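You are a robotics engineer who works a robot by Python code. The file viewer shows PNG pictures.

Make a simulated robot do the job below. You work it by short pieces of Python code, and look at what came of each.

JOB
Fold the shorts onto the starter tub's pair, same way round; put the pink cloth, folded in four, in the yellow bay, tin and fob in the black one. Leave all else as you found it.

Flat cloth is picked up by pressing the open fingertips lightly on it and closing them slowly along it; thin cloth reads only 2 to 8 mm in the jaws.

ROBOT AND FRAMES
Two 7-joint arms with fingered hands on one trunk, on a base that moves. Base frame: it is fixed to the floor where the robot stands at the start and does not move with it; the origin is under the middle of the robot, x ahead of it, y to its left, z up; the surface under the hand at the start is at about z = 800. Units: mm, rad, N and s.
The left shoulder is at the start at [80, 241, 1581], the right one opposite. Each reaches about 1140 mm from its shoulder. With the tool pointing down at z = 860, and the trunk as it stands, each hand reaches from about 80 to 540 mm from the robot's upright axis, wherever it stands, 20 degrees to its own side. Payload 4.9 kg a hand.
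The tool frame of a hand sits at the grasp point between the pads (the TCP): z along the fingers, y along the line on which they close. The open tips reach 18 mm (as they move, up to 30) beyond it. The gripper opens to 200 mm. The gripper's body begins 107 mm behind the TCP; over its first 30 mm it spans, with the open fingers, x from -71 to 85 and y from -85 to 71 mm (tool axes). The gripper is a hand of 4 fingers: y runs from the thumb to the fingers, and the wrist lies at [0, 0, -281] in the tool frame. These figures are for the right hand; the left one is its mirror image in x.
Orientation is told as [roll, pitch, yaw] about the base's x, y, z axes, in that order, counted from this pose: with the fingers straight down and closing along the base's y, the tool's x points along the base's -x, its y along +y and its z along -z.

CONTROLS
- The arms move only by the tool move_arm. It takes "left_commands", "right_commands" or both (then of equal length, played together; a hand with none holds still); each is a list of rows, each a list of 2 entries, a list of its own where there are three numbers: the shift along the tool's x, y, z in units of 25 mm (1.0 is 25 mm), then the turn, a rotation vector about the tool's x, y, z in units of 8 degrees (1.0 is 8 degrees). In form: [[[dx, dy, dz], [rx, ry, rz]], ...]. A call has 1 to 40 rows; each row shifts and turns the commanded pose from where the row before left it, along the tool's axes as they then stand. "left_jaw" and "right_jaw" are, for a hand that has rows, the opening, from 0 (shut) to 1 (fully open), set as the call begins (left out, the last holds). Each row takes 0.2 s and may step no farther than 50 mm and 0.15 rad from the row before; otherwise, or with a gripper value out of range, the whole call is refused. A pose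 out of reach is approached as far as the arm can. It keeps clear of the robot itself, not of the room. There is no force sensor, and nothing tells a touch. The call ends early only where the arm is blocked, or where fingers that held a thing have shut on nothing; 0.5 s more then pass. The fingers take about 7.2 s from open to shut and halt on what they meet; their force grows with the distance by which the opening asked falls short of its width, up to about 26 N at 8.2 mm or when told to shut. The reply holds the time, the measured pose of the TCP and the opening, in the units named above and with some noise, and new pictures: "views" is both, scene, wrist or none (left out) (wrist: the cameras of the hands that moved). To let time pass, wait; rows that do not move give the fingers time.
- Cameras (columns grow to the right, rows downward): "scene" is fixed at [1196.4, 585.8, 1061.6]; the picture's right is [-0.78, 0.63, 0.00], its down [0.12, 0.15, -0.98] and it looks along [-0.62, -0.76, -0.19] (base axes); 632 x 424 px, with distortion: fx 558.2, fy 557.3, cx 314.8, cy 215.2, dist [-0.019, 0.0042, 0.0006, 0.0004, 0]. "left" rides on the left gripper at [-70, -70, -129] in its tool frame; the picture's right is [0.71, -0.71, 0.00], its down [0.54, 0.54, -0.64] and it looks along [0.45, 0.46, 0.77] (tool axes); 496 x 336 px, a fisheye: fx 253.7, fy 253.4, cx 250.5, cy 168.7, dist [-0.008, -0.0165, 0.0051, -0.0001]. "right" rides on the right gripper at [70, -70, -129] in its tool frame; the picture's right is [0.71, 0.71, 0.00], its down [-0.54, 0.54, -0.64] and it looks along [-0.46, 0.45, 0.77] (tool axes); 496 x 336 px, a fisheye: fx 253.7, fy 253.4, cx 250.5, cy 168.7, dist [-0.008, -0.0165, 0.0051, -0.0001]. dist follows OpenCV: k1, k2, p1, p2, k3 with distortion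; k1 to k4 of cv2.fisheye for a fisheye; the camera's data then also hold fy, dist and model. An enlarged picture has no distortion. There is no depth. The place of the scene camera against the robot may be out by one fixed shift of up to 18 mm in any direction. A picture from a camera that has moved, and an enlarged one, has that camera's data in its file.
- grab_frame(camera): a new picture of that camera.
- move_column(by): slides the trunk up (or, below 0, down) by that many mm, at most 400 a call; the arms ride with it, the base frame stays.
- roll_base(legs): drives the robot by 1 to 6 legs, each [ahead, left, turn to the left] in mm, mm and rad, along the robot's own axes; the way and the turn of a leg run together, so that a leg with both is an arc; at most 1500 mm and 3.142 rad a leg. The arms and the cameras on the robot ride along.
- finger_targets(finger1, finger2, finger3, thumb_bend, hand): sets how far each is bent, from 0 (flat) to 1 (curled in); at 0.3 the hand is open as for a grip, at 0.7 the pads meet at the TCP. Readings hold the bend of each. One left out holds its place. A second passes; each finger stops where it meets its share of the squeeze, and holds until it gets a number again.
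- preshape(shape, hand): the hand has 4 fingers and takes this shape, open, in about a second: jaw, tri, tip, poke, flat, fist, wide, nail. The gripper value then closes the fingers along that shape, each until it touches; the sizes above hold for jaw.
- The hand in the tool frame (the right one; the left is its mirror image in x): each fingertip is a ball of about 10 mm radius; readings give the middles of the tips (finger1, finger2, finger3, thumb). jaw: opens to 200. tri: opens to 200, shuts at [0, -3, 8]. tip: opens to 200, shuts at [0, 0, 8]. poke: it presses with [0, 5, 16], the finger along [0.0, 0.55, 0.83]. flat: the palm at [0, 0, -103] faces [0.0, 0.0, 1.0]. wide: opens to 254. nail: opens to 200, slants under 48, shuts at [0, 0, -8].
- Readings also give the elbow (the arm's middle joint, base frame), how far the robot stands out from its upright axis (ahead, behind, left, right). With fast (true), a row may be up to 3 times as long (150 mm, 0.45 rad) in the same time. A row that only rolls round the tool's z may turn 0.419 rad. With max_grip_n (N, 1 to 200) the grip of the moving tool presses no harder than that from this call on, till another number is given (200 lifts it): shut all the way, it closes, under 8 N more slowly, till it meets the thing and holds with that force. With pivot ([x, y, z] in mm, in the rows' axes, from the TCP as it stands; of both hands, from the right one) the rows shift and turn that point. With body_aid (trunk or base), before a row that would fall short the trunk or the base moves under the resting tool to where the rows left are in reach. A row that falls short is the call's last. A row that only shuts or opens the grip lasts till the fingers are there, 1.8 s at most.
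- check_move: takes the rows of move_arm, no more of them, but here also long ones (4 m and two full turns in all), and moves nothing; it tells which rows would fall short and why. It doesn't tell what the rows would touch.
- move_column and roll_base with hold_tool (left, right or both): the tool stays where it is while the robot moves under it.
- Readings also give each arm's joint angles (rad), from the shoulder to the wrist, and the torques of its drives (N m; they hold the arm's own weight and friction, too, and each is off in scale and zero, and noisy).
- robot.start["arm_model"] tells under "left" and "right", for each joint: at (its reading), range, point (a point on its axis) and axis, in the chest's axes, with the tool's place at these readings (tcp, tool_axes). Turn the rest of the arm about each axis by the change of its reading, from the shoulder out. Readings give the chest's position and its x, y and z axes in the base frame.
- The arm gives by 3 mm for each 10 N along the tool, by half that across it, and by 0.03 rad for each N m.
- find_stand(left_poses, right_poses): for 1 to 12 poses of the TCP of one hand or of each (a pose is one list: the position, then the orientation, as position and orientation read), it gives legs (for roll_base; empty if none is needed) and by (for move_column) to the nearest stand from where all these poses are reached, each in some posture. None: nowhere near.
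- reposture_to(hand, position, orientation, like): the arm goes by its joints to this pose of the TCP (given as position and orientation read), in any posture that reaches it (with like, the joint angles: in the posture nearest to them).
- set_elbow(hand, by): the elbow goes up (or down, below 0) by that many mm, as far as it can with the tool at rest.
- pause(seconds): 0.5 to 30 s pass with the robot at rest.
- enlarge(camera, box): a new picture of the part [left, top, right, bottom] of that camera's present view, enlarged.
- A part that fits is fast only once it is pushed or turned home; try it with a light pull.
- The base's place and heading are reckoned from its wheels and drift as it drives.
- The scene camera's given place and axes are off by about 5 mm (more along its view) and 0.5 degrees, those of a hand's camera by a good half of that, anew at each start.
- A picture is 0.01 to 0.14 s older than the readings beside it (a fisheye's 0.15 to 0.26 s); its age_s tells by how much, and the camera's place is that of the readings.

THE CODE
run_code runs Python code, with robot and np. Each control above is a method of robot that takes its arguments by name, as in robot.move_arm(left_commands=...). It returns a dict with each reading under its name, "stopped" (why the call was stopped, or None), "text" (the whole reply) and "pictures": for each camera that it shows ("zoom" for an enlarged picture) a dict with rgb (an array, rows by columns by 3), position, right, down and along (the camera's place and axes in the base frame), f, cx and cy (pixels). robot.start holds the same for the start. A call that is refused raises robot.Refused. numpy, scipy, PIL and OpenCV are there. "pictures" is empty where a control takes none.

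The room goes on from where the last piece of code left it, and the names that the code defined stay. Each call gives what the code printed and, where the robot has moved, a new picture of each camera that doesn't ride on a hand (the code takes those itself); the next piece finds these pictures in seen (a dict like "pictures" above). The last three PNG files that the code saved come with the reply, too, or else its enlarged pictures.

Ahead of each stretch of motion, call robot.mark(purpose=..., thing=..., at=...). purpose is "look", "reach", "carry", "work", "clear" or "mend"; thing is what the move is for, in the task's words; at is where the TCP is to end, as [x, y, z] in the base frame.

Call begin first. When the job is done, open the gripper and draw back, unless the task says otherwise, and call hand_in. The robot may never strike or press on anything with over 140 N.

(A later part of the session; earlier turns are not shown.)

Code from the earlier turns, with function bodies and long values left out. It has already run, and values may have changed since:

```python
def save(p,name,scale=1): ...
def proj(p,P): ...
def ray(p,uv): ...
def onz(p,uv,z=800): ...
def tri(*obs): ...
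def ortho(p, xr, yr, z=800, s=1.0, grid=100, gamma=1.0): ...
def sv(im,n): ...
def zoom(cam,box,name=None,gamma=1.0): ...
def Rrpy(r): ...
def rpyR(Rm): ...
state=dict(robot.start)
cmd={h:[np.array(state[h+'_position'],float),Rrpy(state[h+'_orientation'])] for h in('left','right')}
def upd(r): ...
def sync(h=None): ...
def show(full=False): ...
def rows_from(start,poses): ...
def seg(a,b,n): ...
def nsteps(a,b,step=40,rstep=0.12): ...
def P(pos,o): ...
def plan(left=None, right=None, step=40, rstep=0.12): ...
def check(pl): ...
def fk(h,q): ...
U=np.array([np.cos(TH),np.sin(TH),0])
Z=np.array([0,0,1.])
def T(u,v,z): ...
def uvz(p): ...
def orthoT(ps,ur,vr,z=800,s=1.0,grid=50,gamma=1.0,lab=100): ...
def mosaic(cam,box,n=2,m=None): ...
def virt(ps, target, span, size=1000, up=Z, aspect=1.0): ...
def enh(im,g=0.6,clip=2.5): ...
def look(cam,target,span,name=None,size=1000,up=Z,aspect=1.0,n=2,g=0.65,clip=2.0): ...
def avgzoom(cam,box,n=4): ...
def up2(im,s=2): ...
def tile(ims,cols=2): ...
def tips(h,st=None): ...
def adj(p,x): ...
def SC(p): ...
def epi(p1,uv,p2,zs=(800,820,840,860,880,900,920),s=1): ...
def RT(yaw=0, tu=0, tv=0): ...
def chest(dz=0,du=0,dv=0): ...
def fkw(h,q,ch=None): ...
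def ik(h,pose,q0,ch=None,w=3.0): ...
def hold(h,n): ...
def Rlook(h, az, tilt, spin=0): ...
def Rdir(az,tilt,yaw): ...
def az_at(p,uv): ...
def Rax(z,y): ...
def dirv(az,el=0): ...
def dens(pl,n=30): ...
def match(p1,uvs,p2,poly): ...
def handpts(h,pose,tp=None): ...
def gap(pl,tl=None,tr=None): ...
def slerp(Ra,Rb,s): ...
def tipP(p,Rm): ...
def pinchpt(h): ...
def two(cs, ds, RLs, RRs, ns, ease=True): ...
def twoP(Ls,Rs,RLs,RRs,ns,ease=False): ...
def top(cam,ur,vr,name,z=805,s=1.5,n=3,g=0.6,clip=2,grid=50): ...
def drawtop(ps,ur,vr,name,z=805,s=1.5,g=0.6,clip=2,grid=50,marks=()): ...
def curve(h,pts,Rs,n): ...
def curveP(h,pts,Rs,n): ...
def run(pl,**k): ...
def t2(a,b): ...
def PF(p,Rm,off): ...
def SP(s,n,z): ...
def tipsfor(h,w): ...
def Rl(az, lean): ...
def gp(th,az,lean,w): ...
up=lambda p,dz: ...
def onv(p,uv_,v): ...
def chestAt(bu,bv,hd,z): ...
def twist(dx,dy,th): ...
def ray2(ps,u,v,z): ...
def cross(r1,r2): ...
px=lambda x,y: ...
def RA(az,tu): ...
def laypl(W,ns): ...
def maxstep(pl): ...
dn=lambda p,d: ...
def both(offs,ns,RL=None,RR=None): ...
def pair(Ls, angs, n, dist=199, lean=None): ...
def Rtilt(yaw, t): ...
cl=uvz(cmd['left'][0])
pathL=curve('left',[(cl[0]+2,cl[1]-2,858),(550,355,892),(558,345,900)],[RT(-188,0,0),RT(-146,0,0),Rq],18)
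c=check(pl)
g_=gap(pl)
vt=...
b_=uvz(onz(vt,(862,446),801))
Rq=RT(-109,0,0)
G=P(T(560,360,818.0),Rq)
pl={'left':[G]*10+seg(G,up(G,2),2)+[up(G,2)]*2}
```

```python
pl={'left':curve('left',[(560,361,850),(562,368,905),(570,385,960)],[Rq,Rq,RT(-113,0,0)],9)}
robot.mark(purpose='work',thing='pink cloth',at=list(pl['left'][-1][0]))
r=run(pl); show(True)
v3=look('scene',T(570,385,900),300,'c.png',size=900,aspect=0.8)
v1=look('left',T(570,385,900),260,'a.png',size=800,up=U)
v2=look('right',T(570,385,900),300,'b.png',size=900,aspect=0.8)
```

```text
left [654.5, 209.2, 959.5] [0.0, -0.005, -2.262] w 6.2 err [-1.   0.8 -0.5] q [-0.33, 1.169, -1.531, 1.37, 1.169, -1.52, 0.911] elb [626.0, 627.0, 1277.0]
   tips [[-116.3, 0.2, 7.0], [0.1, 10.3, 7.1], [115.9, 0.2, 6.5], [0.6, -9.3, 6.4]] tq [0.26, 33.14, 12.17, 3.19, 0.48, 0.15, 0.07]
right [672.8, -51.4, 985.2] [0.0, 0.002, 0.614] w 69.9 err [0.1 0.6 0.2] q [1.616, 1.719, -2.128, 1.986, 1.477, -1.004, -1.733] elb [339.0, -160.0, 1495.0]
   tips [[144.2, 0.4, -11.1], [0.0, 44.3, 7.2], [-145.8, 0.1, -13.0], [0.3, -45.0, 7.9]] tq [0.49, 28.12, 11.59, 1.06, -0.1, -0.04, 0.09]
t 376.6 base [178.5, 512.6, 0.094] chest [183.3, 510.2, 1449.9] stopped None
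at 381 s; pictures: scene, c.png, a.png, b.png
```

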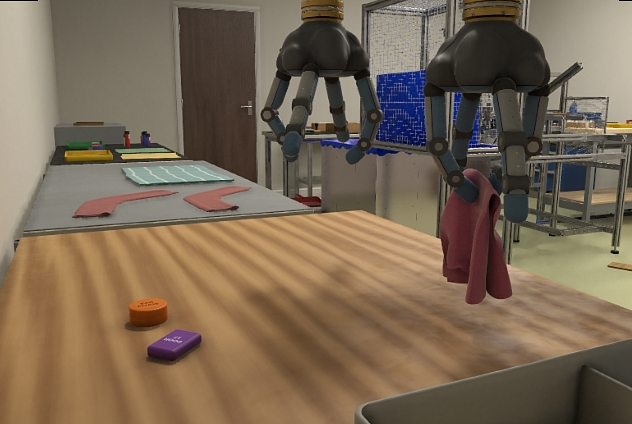

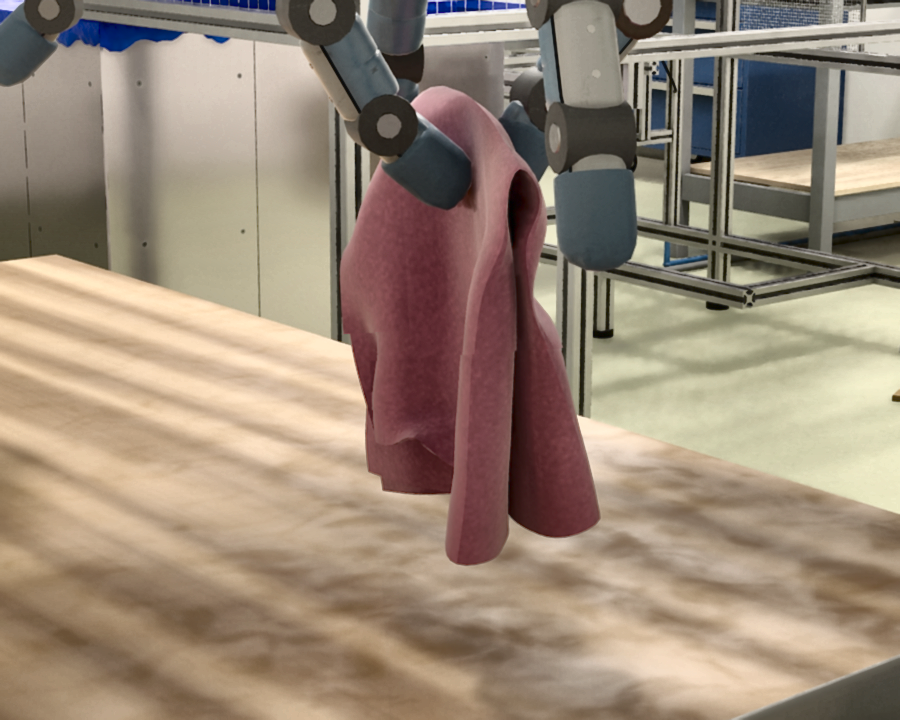

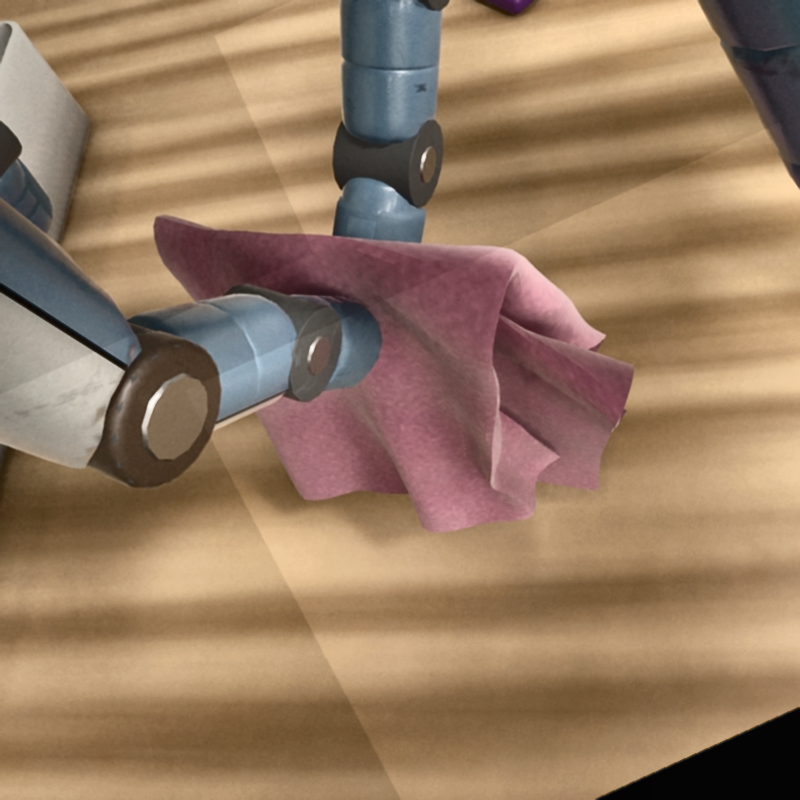

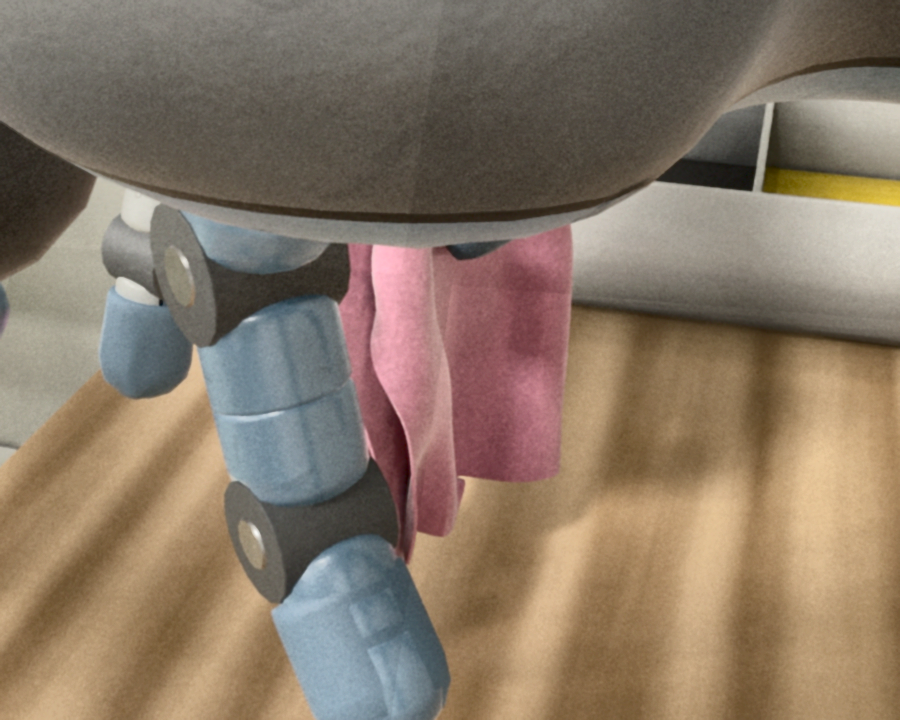

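```python
def toolpose(h): 
    sync_=cmd[h]; return np.array(state[h+'_position']),sync_[1]
def tooldir(h,pt,span,name,up_=(0,0,-1)):
    p,Rm=toolpose(h); return look(h,p+Rm@np.array(pt,float),span,name,size=800,up=Rm@np.array(up_,float),n=1)
k1=tooldir('left',(0,-40,-40),170,'a.png'); k2=tooldir('left',(-100,0,-45),170,'b.png'); k3=tooldir('right',(110,0,-55),190,'c.png')
```

```text
at 385 s; pictures: a.png, b.png, c.png
```

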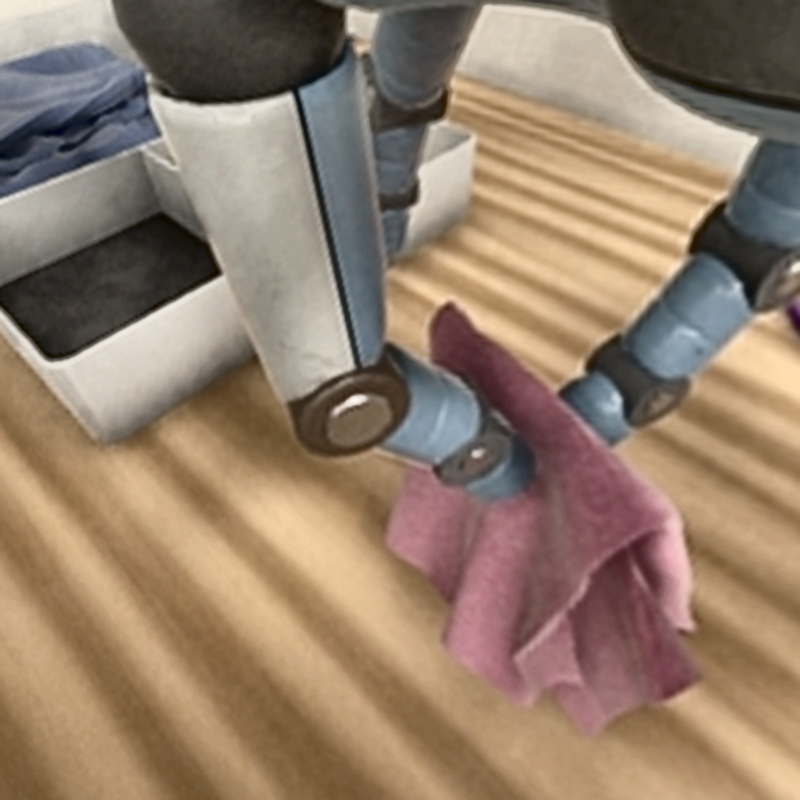

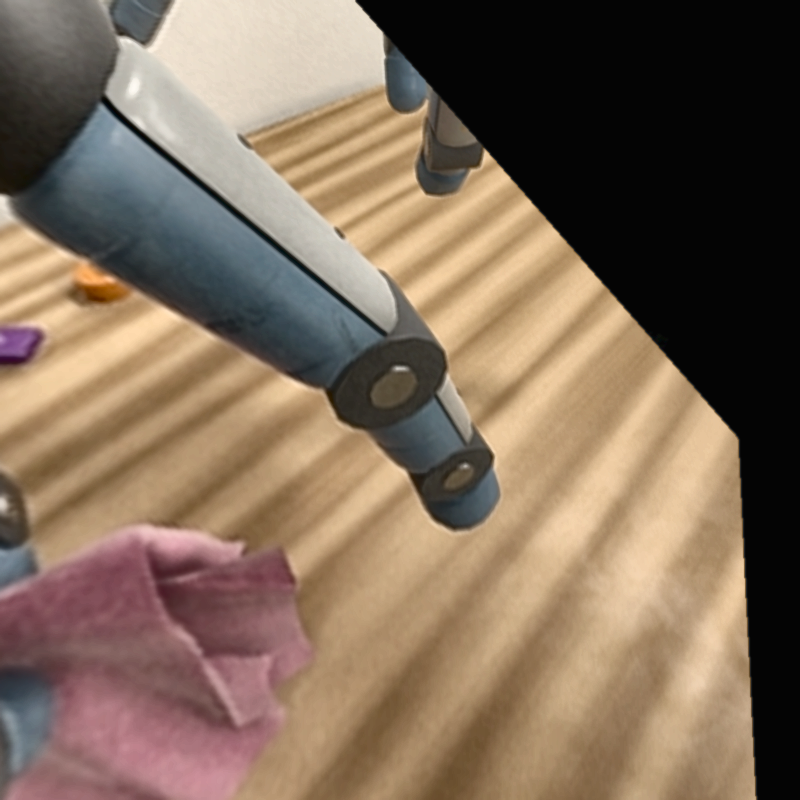

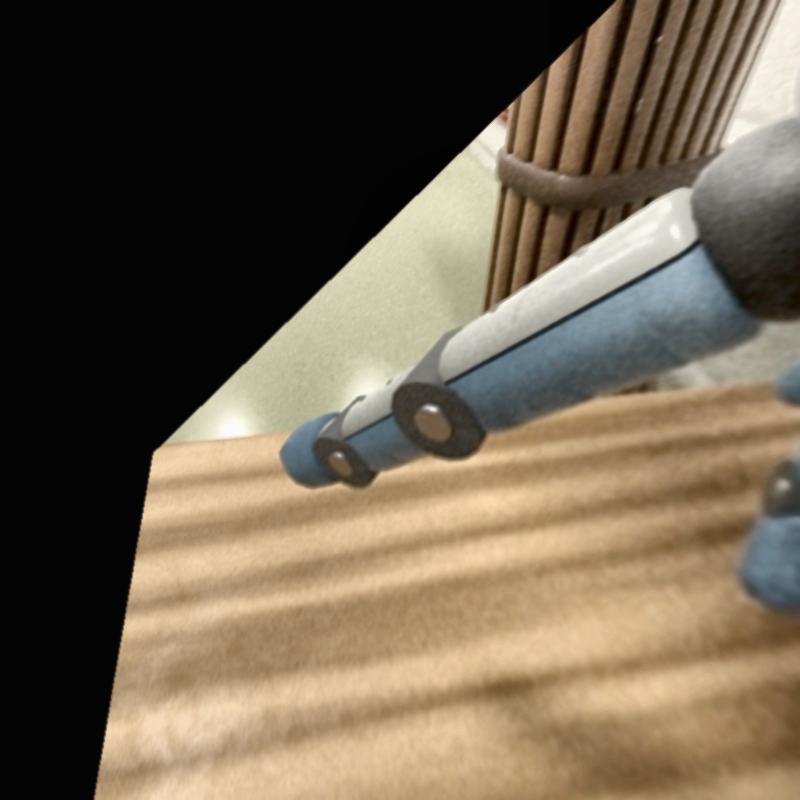

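```python
def inplane(h,vc,uv_,axis,val):
    p,Rm=toolpose(h); o=Rm.T@(vc['position']-p); d=Rm.T@ray(vc,np.array([uv_],float))[0]; t=(val-o[axis])/d[axis]; return np.round(o+d*t)
print('thumb',inplane('left',k1,(355,418),0,-12),inplane('left',k1,(475,461),0,-11))
print('side shut',inplane('left',k2,(393,387),1,-12),inplane('left',k2,(457,476),1,-11))
print('side open',inplane('right',k3,(432,422),1,-12),inplane('right',k3,(340,463),1,-11))
print(state['right_bend'],state['left_bend'])
print('tub near-right rim',[np.round(uvz(onz(k1,(55,360),z))) for z in (870,878,886)],'foot',np.round(uvz(onz(k1,(108,443),801))))
```

```text
thumb [-12. -54. -55.] [-11. -26. -24.]
side shut [-93. -12. -64.] [-110.  -11.  -25.]
side open [ 96. -12. -66.] [122. -11. -36.]
[0.0, 0.56, 0.0, 0.56] [0.26, 0.7, 0.26, 0.69]
tub near-right rim [array([498., 632., 870.]), array([497., 622., 878.]), array([496., 612., 886.])] foot [495. 625. 801.]
at 385 s; pictures: none, as the robot has not moved
```

```python
pathL=curveP('left',[(620,470,1005),(700,590,1022),(754,668,1012)],[RT(-135,0,-3),RT(-160,0,-9),RT(-180,0,-15)],13)
pathR=curve('right',[(740,140,1010),(820,190,1020),(880,255,1010)],[RT(50,0,0),RT(47,0,0),RT(45,0,0)],13)
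pl={'left':pathL,'right':pathR}; c=check(pl); g_=gap(pl); print(c[:20],g_,maxstep(pl))
if c.startswith('every') and min(g_)>15:
    robot.mark(purpose='carry',thing='pink cloth',at=list(pathL[-1][0]))
    r=run(pl); show(); print(np.round(uvz(state['left_elbow'])))
    psL=top('left',(480,880),(580,880),'a.png',z=872,s=2.2)
    v2=look('right',T(750,690,900),380,'b.png',size=900,aspect=0.8)
    v3=look('scene',T(750,668,960),260,'c.png',size=600,aspect=0.9,n=1)
```

```text
every row is in reac [140, 163, 185, 207, 229, 250, 269, 282, 292, 299, 304, 307, 304] (np.float64(35.4), 0.104)
left [912.9, 430.5, 1017.7] [0.263, 0.0, 2.859] w 6.2 err [ 0.4  0.5 -2. ] q [0.133, 1.251, -1.463, 1.208, 1.44, -1.388, -0.911] elb [658.0, 819.0, 1313.0]
right [917.2, -2.8, 1010.5] [-0.003, 0.005, 0.494] w 69.9 err [1.  1.  0.5] q [1.143, 1.625, -1.995, 1.421, 1.688, -1.161, -1.726] elb [538.0, -86.0, 1456.0]
t 390.6 base [178.5, 512.5, 0.094] chest [186.1, 512.2, 1448.7] stopped None
[ 400.  972. 1313.]
at 394 s; pictures: scene, a.png, b.png, c.png
```

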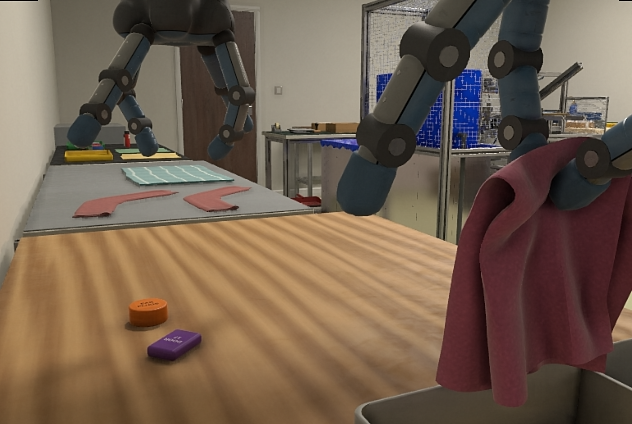

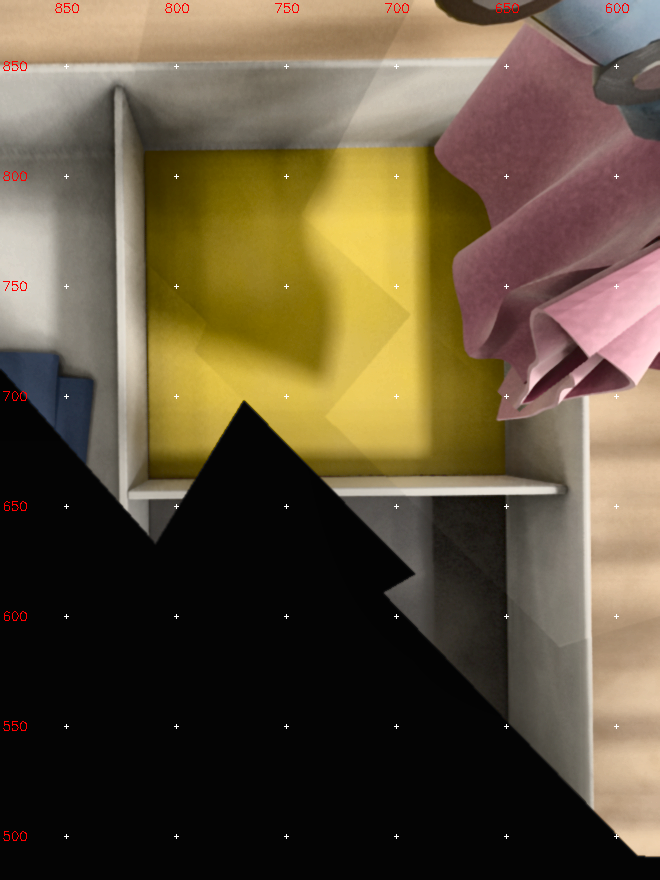

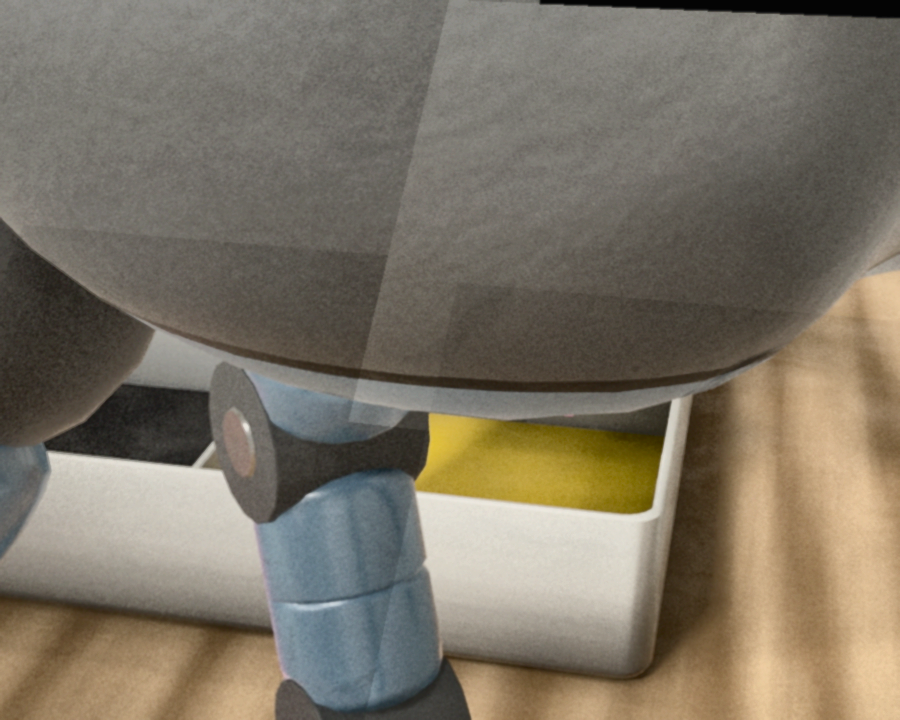

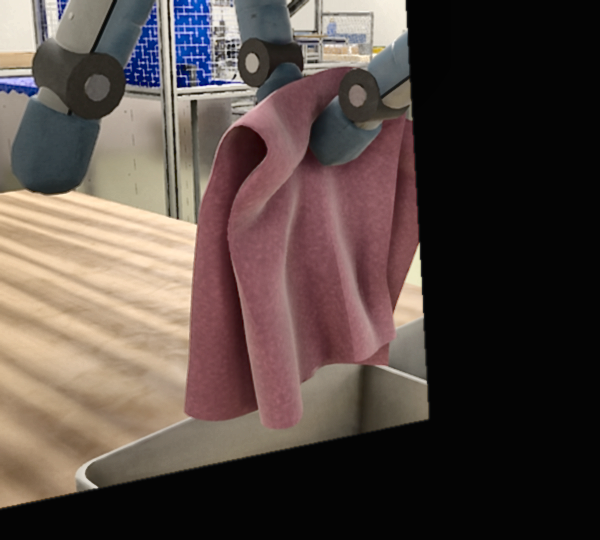

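```python
Rb=RT(-180,0,-15)
pathL=curveP('left',[(754,680,965),(754,684,925),(754,712,894)],[Rb]*3,9)
pl={'left':pathL}; print(check(pl)[:20],maxstep(pl))
robot.mark(purpose='carry',thing='pink cloth',at=list(pathL[-1][0]))
r=run(pl); show()
v1=look('left',T(750,700,840),270,'a.png',size=900,up=U)
```

```text
every row is in reac (np.float64(16.8), 0.0)
left [924.9, 472.7, 899.4] [0.263, 0.0, 2.859] w 6.2 err [-0.   0.5 -2.3] q [0.14, 1.131, -1.515, 1.042, 1.393, -1.262, -1.08] elb [638.0, 817.0, 1262.0]
right [916.8, -3.3, 1010.5] [-0.003, 0.004, 0.494] w 69.9 err [0.6 0.5 0.5] q [1.143, 1.623, -1.995, 1.419, 1.688, -1.159, -1.728] elb [537.0, -86.0, 1456.0]
t 399.3 base [178.5, 512.5, 0.094] chest [185.7, 512.1, 1450.0] stopped None
at 400 s; pictures: scene, a.png
```

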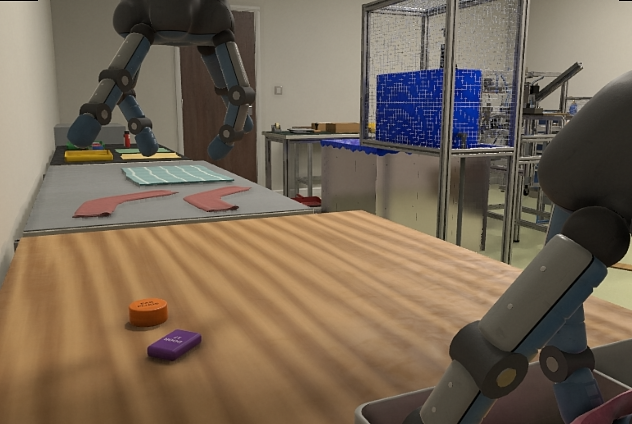

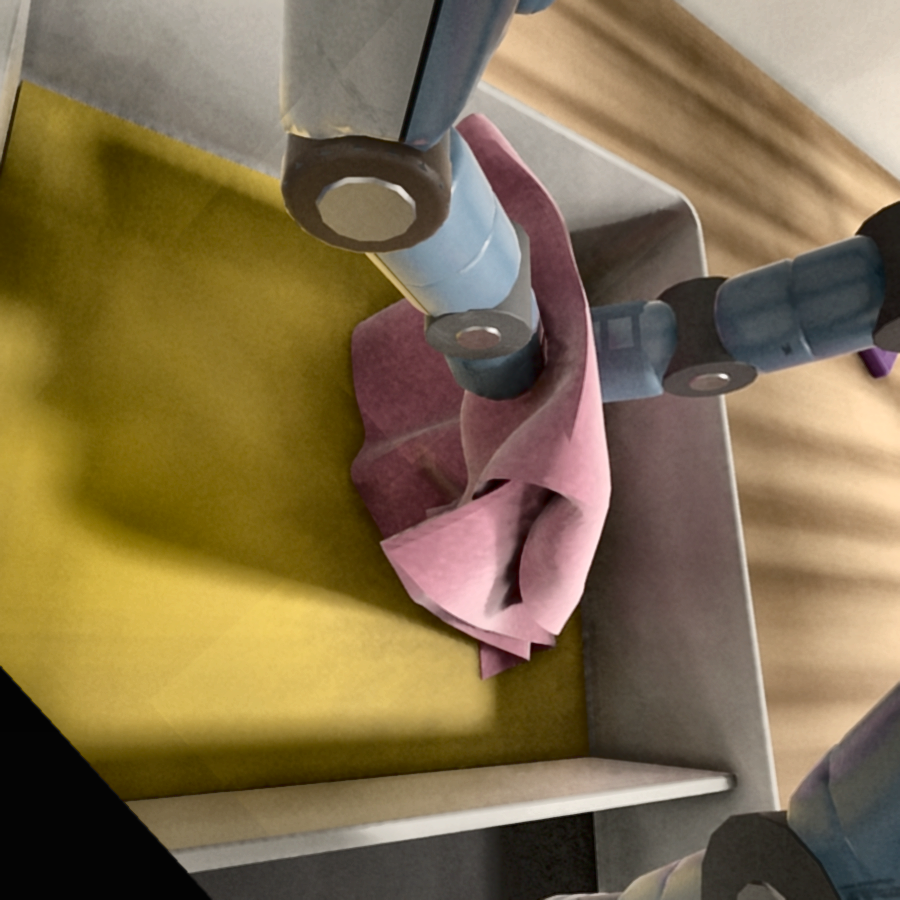

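```python
print(np.round(uvz(v1['position'])))
for uv_ in((352,330),(352,475),(383,535),(485,677),(552,645),(22,82),(588,757)): print(uv_,np.round(uvz(onz(v1,uv_,806))))
v1b=look('left',T(730,680,840),150,'a.png',size=900,up=Z)
v2=look('right',T(750,700,860),240,'b.png',size=800,aspect=0.7)
```

```text
[ 684.  816. 1006.]
(352, 330) [800. 718. 806.]
(352, 475) [748. 715. 806.]
(383, 535) [729. 703. 806.]
(485, 677) [685. 662. 806.]
(552, 645) [697. 631. 806.]
(22, 82) [846. 824. 806.]
(588, 757) [658. 616. 806.]
at 404 s; pictures: a.png, b.png
```

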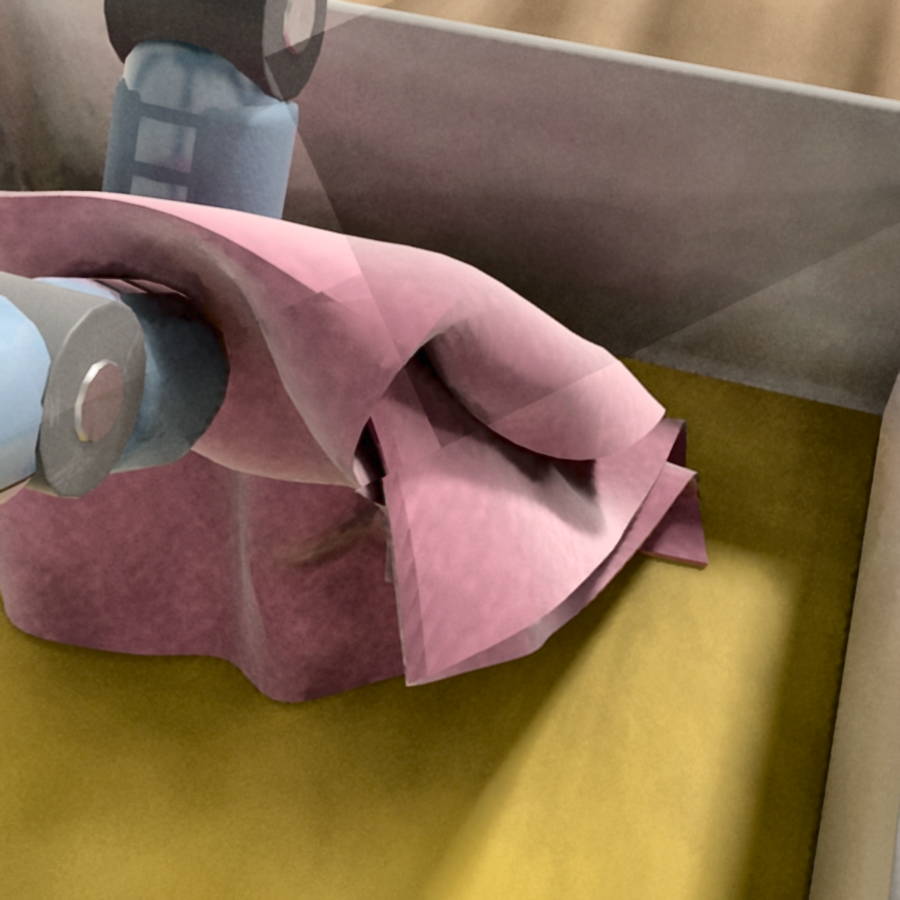

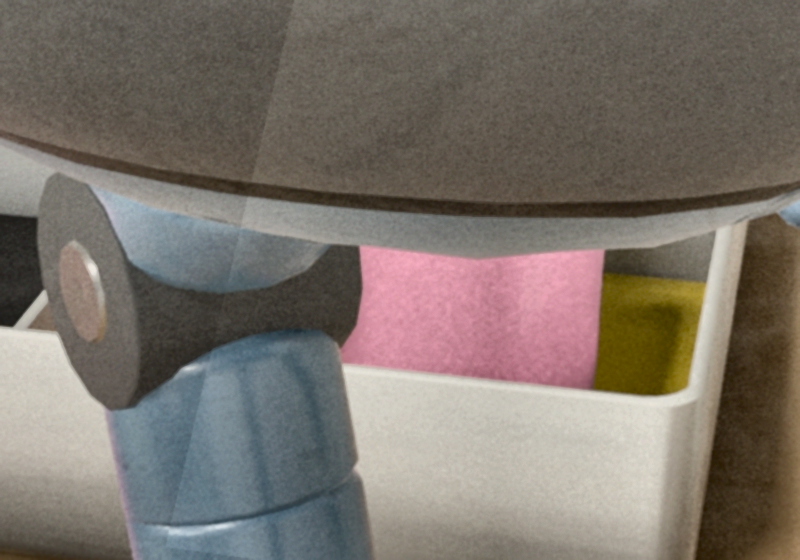

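```python
Rb2=RT(-180,0,-22)
pathL=curveP('left',[(754,745,897),(754,786,893)],[RT(-180,0,-18),Rb2],7)
pl={'left':pathL}; print(check(pl)[:20],maxstep(pl))
robot.mark(purpose='carry',thing='pink cloth',at=list(pathL[-1][0]))
r=run(pl); show()
v1=look('left',T(750,730,840),250,'a.png',size=900,up=U)
v2=look('right',T(750,720,860),240,'b.png',size=800,aspect=0.7)
```

```text
every row is in reac (np.float64(12.5), 0.02)
left [945.8, 544.6, 898.5] [0.387, 0.0, 2.85] w 6.2 err [-0.3  0.6 -1.9] q [0.251, 1.1, -1.457, 0.981, 1.492, -1.276, -1.307] elb [625.0, 861.0, 1250.0]
right [916.9, -3.0, 1010.7] [-0.003, 0.005, 0.494] w 69.9 err [0.7 0.8 0.7] q [1.143, 1.623, -1.995, 1.419, 1.688, -1.161, -1.728] elb [537.0, -86.0, 1456.0]
t 405.6 base [178.5, 512.5, 0.094] chest [185.8, 513.0, 1449.4] stopped None
at 406 s; pictures: scene, a.png, b.png
```

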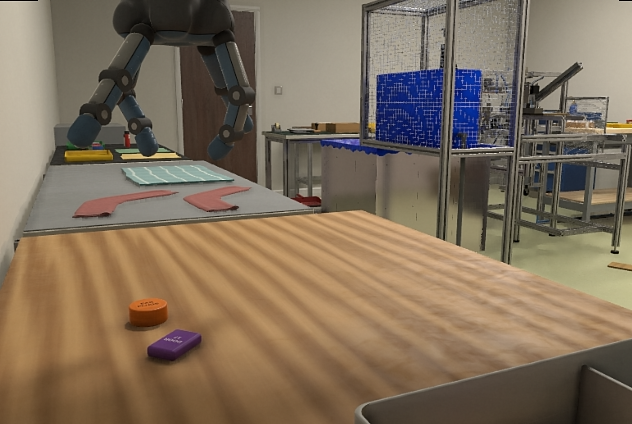

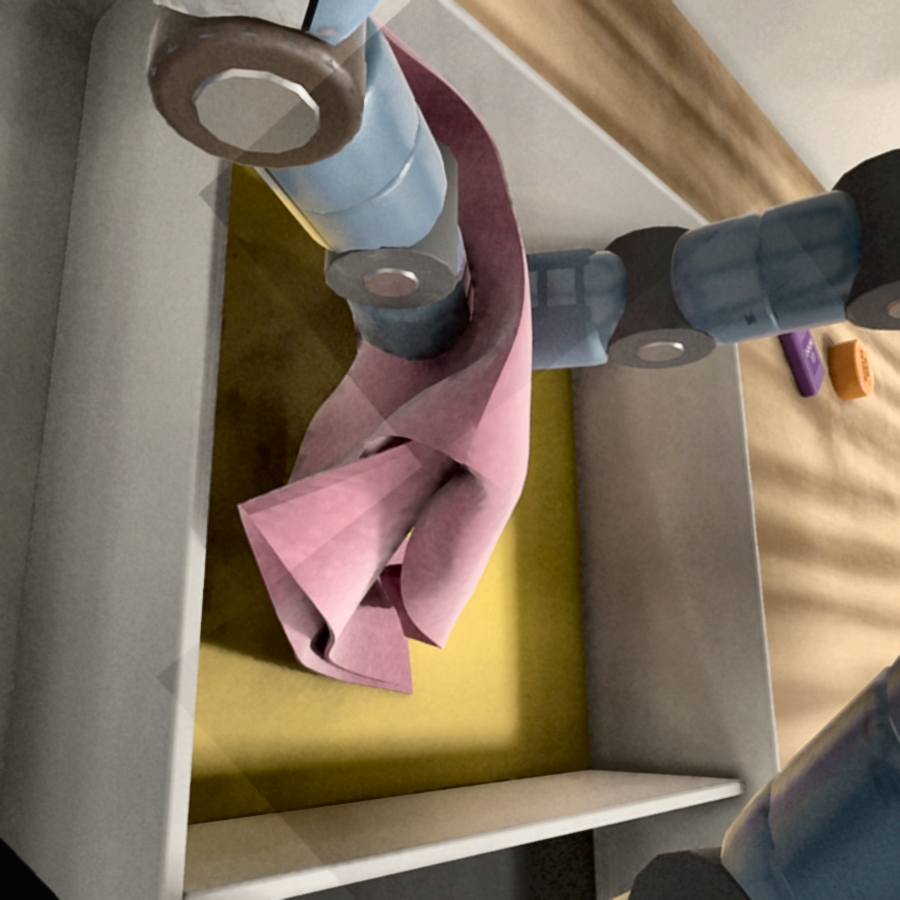

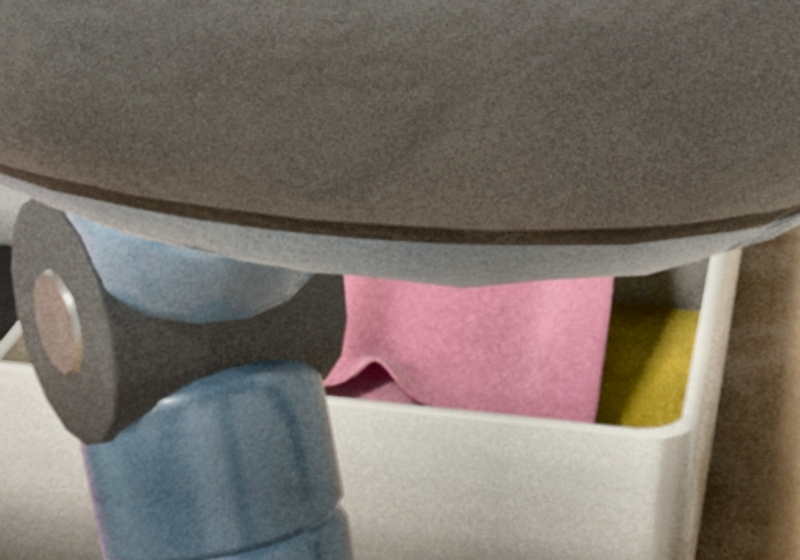

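```python
for uv_ in((410,692),(443,647),(305,668)): print(uv_,np.round(uvz(onz(v1,uv_,806))))
robot.mark(purpose='carry',thing='pink cloth',at=list(T(754,764,858)))
r=robot.finger_targets(hand='left',finger1=0.0,finger3=0.0,finger2=0.76,thumb_bend=0.76); upd(r); print(state['left_fingertips'],state['left_bend'],state['left_grip_width'])
tp=np.array(state['left_fingertips'])
if abs(tp[0,0])>135 and abs(tp[2,0])>135:
    pathL=curveP('left',[(754,780,876),(754,770,860),(754,760,848)],[RT(-180,0,-21),RT(-180,0,-18),RT(-180,0,-16)],8)
    r=run({'left':pathL}); show(True)
v1=look('left',T(750,730,830),250,'a.png',size=900,up=U)
v2=look('right',T(750,720,860),240,'b.png',size=800,aspect=0.7)
```

```text
(410, 692) [685. 709. 806.]
(443, 647) [699. 694. 806.]
(305, 668) [692. 750. 806.]
[[-138.7, -0.1, -9.6], [2.0, 10.6, 7.4], [138.9, 0.3, -10.3], [-0.2, -9.1, 6.8]] [0.08, 0.7, 0.08, 0.69] 125.6
left [938.8, 519.1, 853.7] [0.281, -0.005, 2.855] w 126.1 err [ 0.3  0.8 -2. ] q [0.157, 1.089, -1.517, 0.915, 1.424, -1.22, -1.237] elb [629.0, 822.0, 1245.0]
   tips [[-139.9, -0.7, -9.8], [2.0, 10.6, 7.4], [139.9, 0.2, -9.8], [-0.2, -9.1, 6.8]] tq [1.36, 37.1, 9.02, 3.94, 0.78, 0.63, 0.07]
right [916.9, -3.3, 1010.5] [-0.003, 0.005, 0.494] w 69.9 err [0.7 0.5 0.5] q [1.143, 1.623, -1.997, 1.417, 1.688, -1.159, -1.728] elb [538.0, -85.0, 1456.0]
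   tips [[144.2, 0.4, -11.1], [0.0, 44.3, 7.2], [-145.8, 0.1, -13.0], [0.3, -45.0, 7.9]] tq [-0.18, 34.84, 11.27, -2.59, -0.11, -0.05, 0.11]
t 409.1 base [178.5, 512.5, 0.094] chest [185.8, 512.2, 1450.3] stopped None
at 411 s; pictures: scene, a.png, b.png
```

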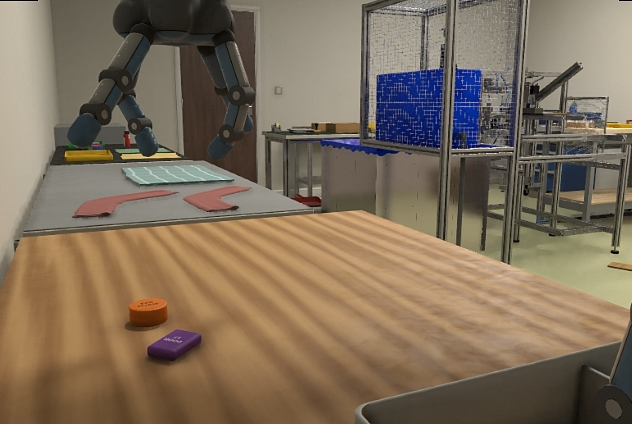

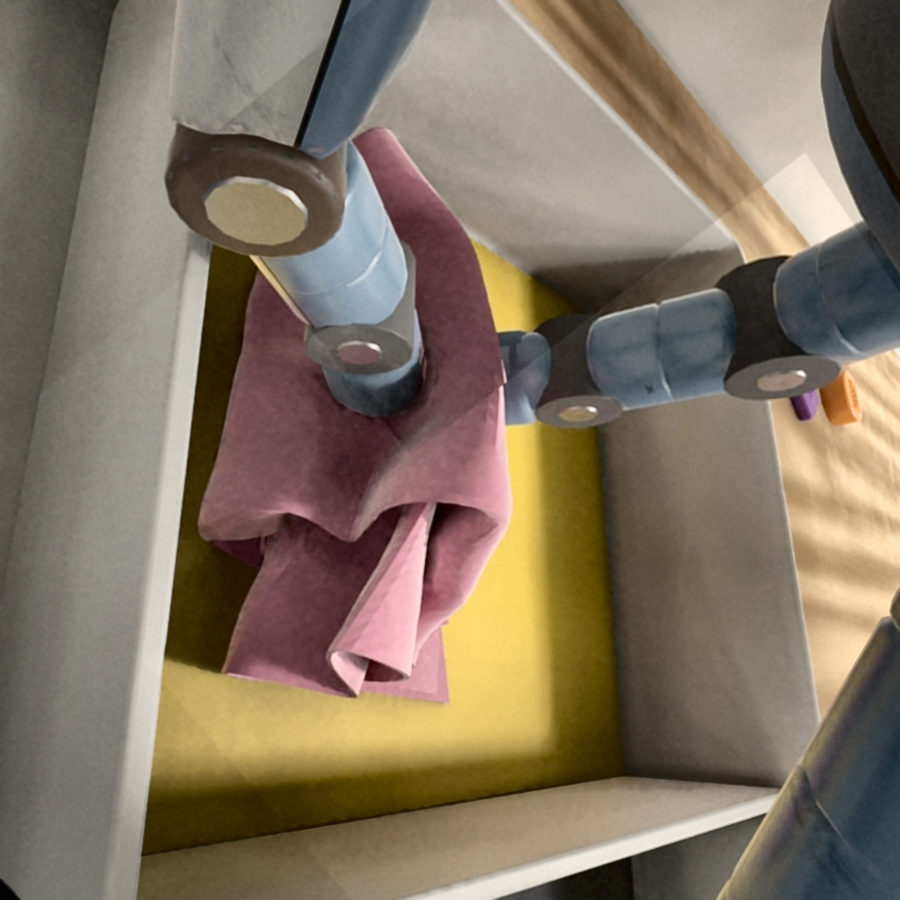

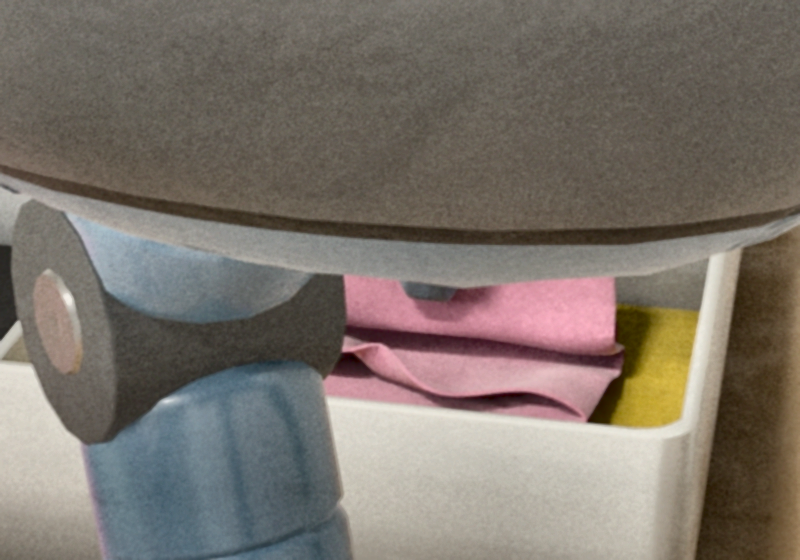

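```python
Rb2=RT(-180,0,-22)
pathL=curveP('left',[(754,778,880),(754,765,918),(754,715,938),(754,668,932)],[RT(-180,0,-19),Rb2,Rb2,Rb2],12)
pl={'left':pathL}; print(check(pl)[:20],maxstep(pl))
robot.mark(purpose='mend',thing='pink cloth',at=list(pathL[-1][0]))
r=run(pl); show()
v1=look('left',T(750,670,860),230,'a.png',size=900,up=U)
v2=look('right',T(750,670,880),240,'b.png',size=800,aspect=0.7)
v3=look('scene',T(750,668,900),200,'c.png',size=600,aspect=0.7,n=1)
for uv_ in ((450,450),): print(np.round(uvz(v1['position'])))
```

```text
every row is in reac (np.float64(18.8), 0.017)
left [912.9, 430.8, 937.8] [0.387, -0.005, 2.857] w 126.1 err [ 0.1 -0.  -1.6] q [0.136, 1.133, -1.459, 1.084, 1.473, -1.262, -1.077] elb [640.0, 817.0, 1265.0]
right [916.9, -3.4, 1010.5] [-0.003, 0.004, 0.494] w 69.9 err [0.7 0.4 0.5] q [1.143, 1.623, -1.995, 1.419, 1.688, -1.161, -1.726] elb [538.0, -85.0, 1456.0]
t 414.1 base [178.5, 512.5, 0.094] chest [185.7, 511.7, 1450.0] stopped None
[ 685.  785. 1032.]
at 416 s; pictures: scene, a.png, b.png, c.png
```

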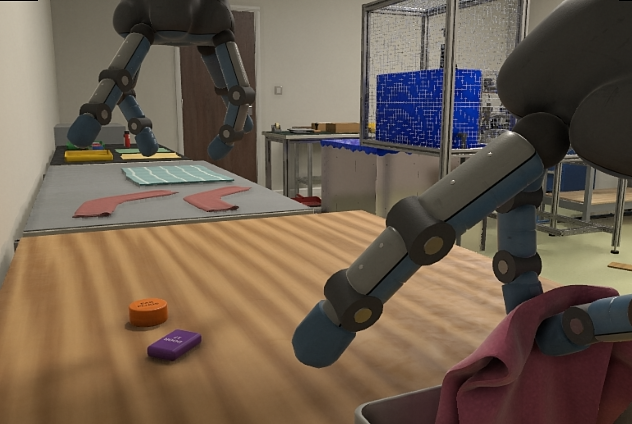

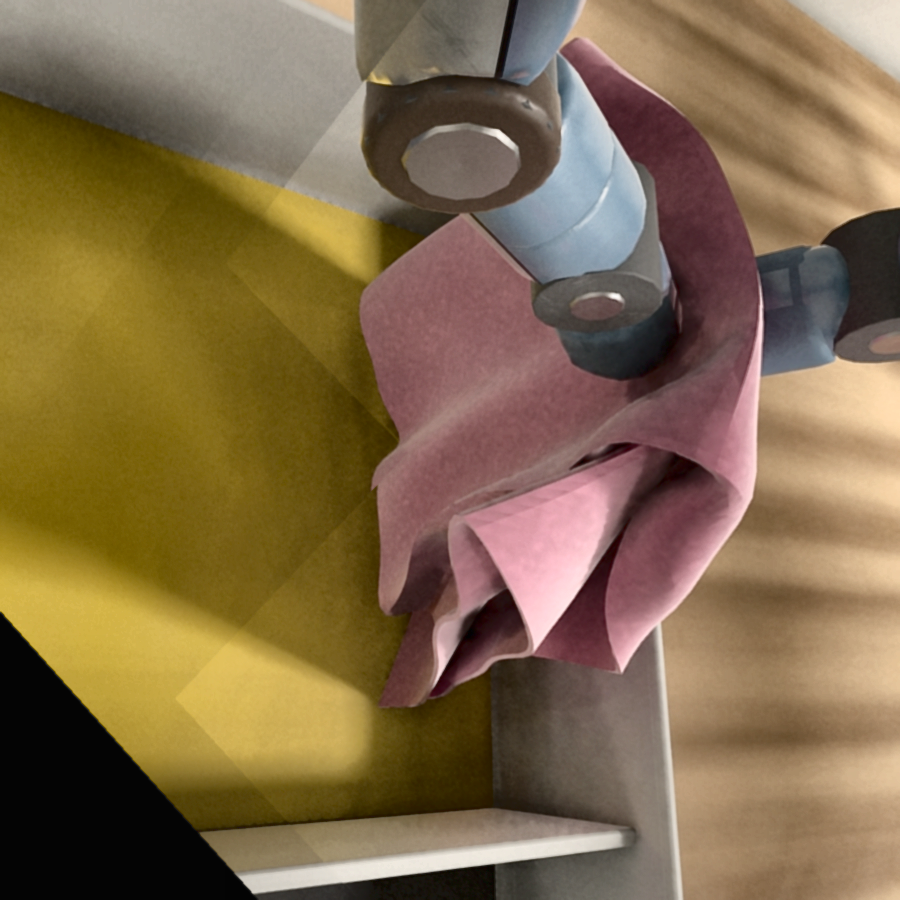

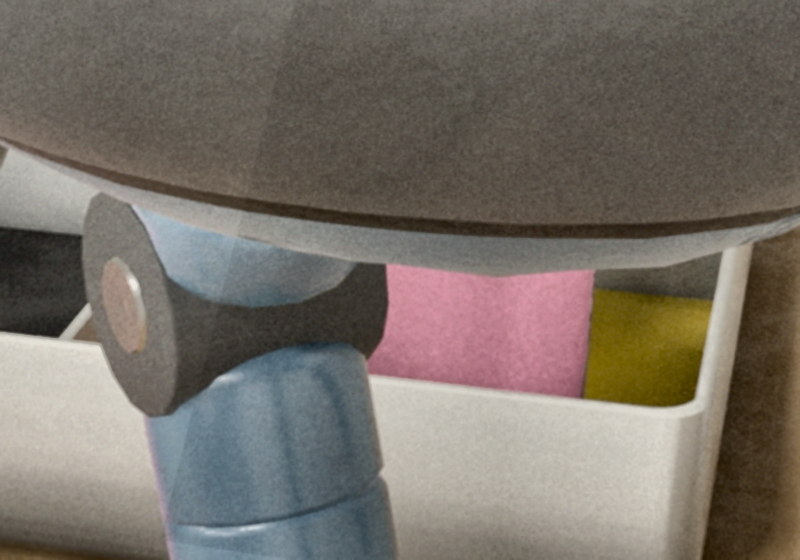

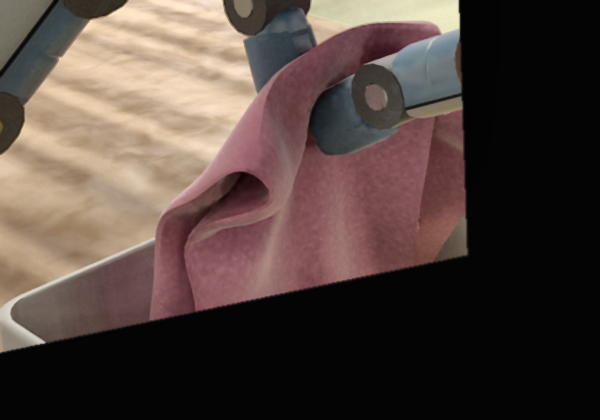

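```python
for uv_ in((362,300),(375,485),(385,610),(382,706),(620,671)): print(uv_,[np.round(uvz(onz(v1,uv_,z))) for z in (810,825,840)])
print(np.round(uvz(onz(v1,(495,808),806))))
```

```text
(362, 300) [array([814., 671., 810.]), array([805., 679., 825.]), array([796., 686., 840.])]
(375, 485) [array([753., 664., 810.]), array([748., 672., 825.]), array([744., 681., 840.])]
(385, 610) [array([715., 660., 810.]), array([713., 668., 825.]), array([711., 677., 840.])]
(382, 706) [array([688., 660., 810.]), array([688., 668., 825.]), array([688., 677., 840.])]
(620, 671) [array([700., 565., 810.]), array([699., 580., 825.]), array([698., 595., 840.])]
[658. 617. 806.]
at 416 s; pictures: none, as the robot has not moved
```

```python
pathL=curveP('left',[(754,653,920),(754,664,907),(754,702,897),(754,737,876),(754,761,848)],[Rb2,Rb2,Rb2,RT(-180,0,-19),RT(-180,0,-16)],15)
pl={'left':pathL}; print(check(pl)[:20],maxstep(pl))
robot.mark(purpose='carry',thing='pink cloth',at=list(pathL[-1][0]))
r=run(pl); show()
v1=look('left',T(750,720,830),250,'a.png',size=900,up=U)
v2=look('right',T(750,720,860),240,'b.png',size=800,aspect=0.7)
```

```text
every row is in reac (np.float64(14.3), 0.017)
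left [938.8, 519.5, 854.0] [0.277, -0.003, 2.855] w 126.1 err [-0.   0.2 -1.7] q [0.157, 1.08, -1.499, 0.92, 1.401, -1.229, -1.234] elb [628.0, 822.0, 1243.0]
right [917.0, -3.2, 1010.5] [-0.003, 0.005, 0.494] w 69.9 err [0.8 0.6 0.5] q [1.143, 1.621, -1.997, 1.417, 1.686, -1.159, -1.728] elb [538.0, -85.0, 1457.0]
t 419.8 base [178.5, 512.6, 0.094] chest [185.9, 512.3, 1450.7] stopped None
at 423 s; pictures: scene, a.png, b.png
```

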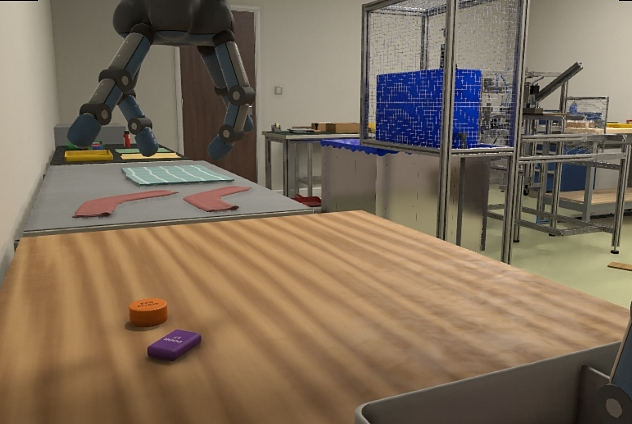

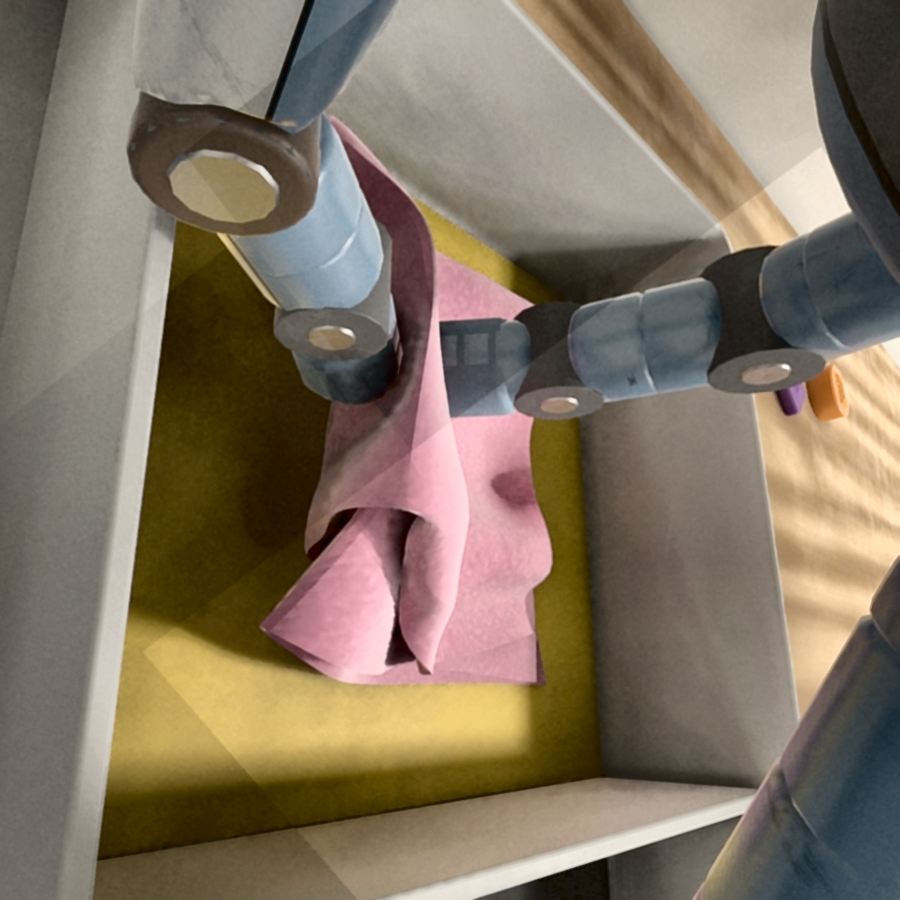

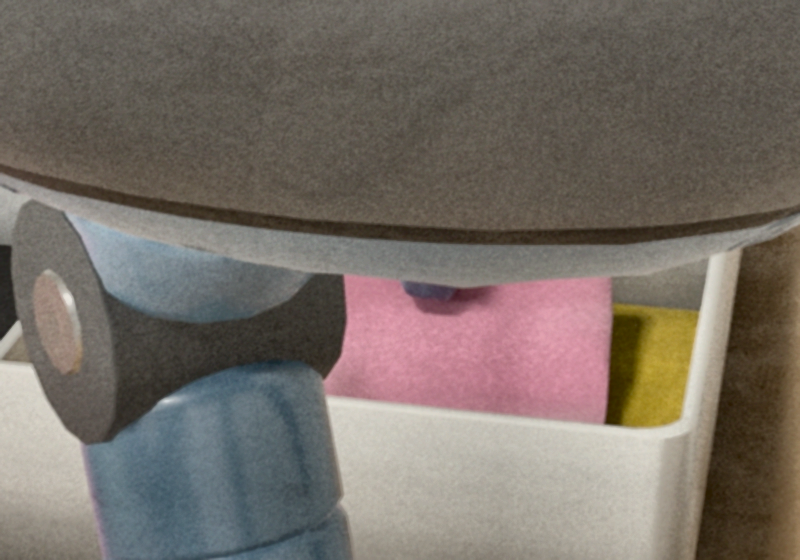

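```python
robot.mark(purpose='clear',thing='pink cloth',at=list(cmd['left'][0]))
r=robot.finger_targets(hand='left',finger2=0.60,thumb_bend=0.655); upd(r); print(state['left_fingertips'],[np.round(uvz(p)) for p in tips('left')])
v1=look('left',T(750,720,830),250,'a.png',size=900,up=U)
```

```text
[[-139.9, -0.7, -9.8], [0.6, 35.3, 7.6], [139.9, 0.2, -9.8], [0.4, -18.8, 9.8]] [array([614., 766., 866.]), array([755., 727., 859.]), array([894., 765., 866.]), array([755., 779., 842.])]
at 425 s; pictures: scene, a.png
```

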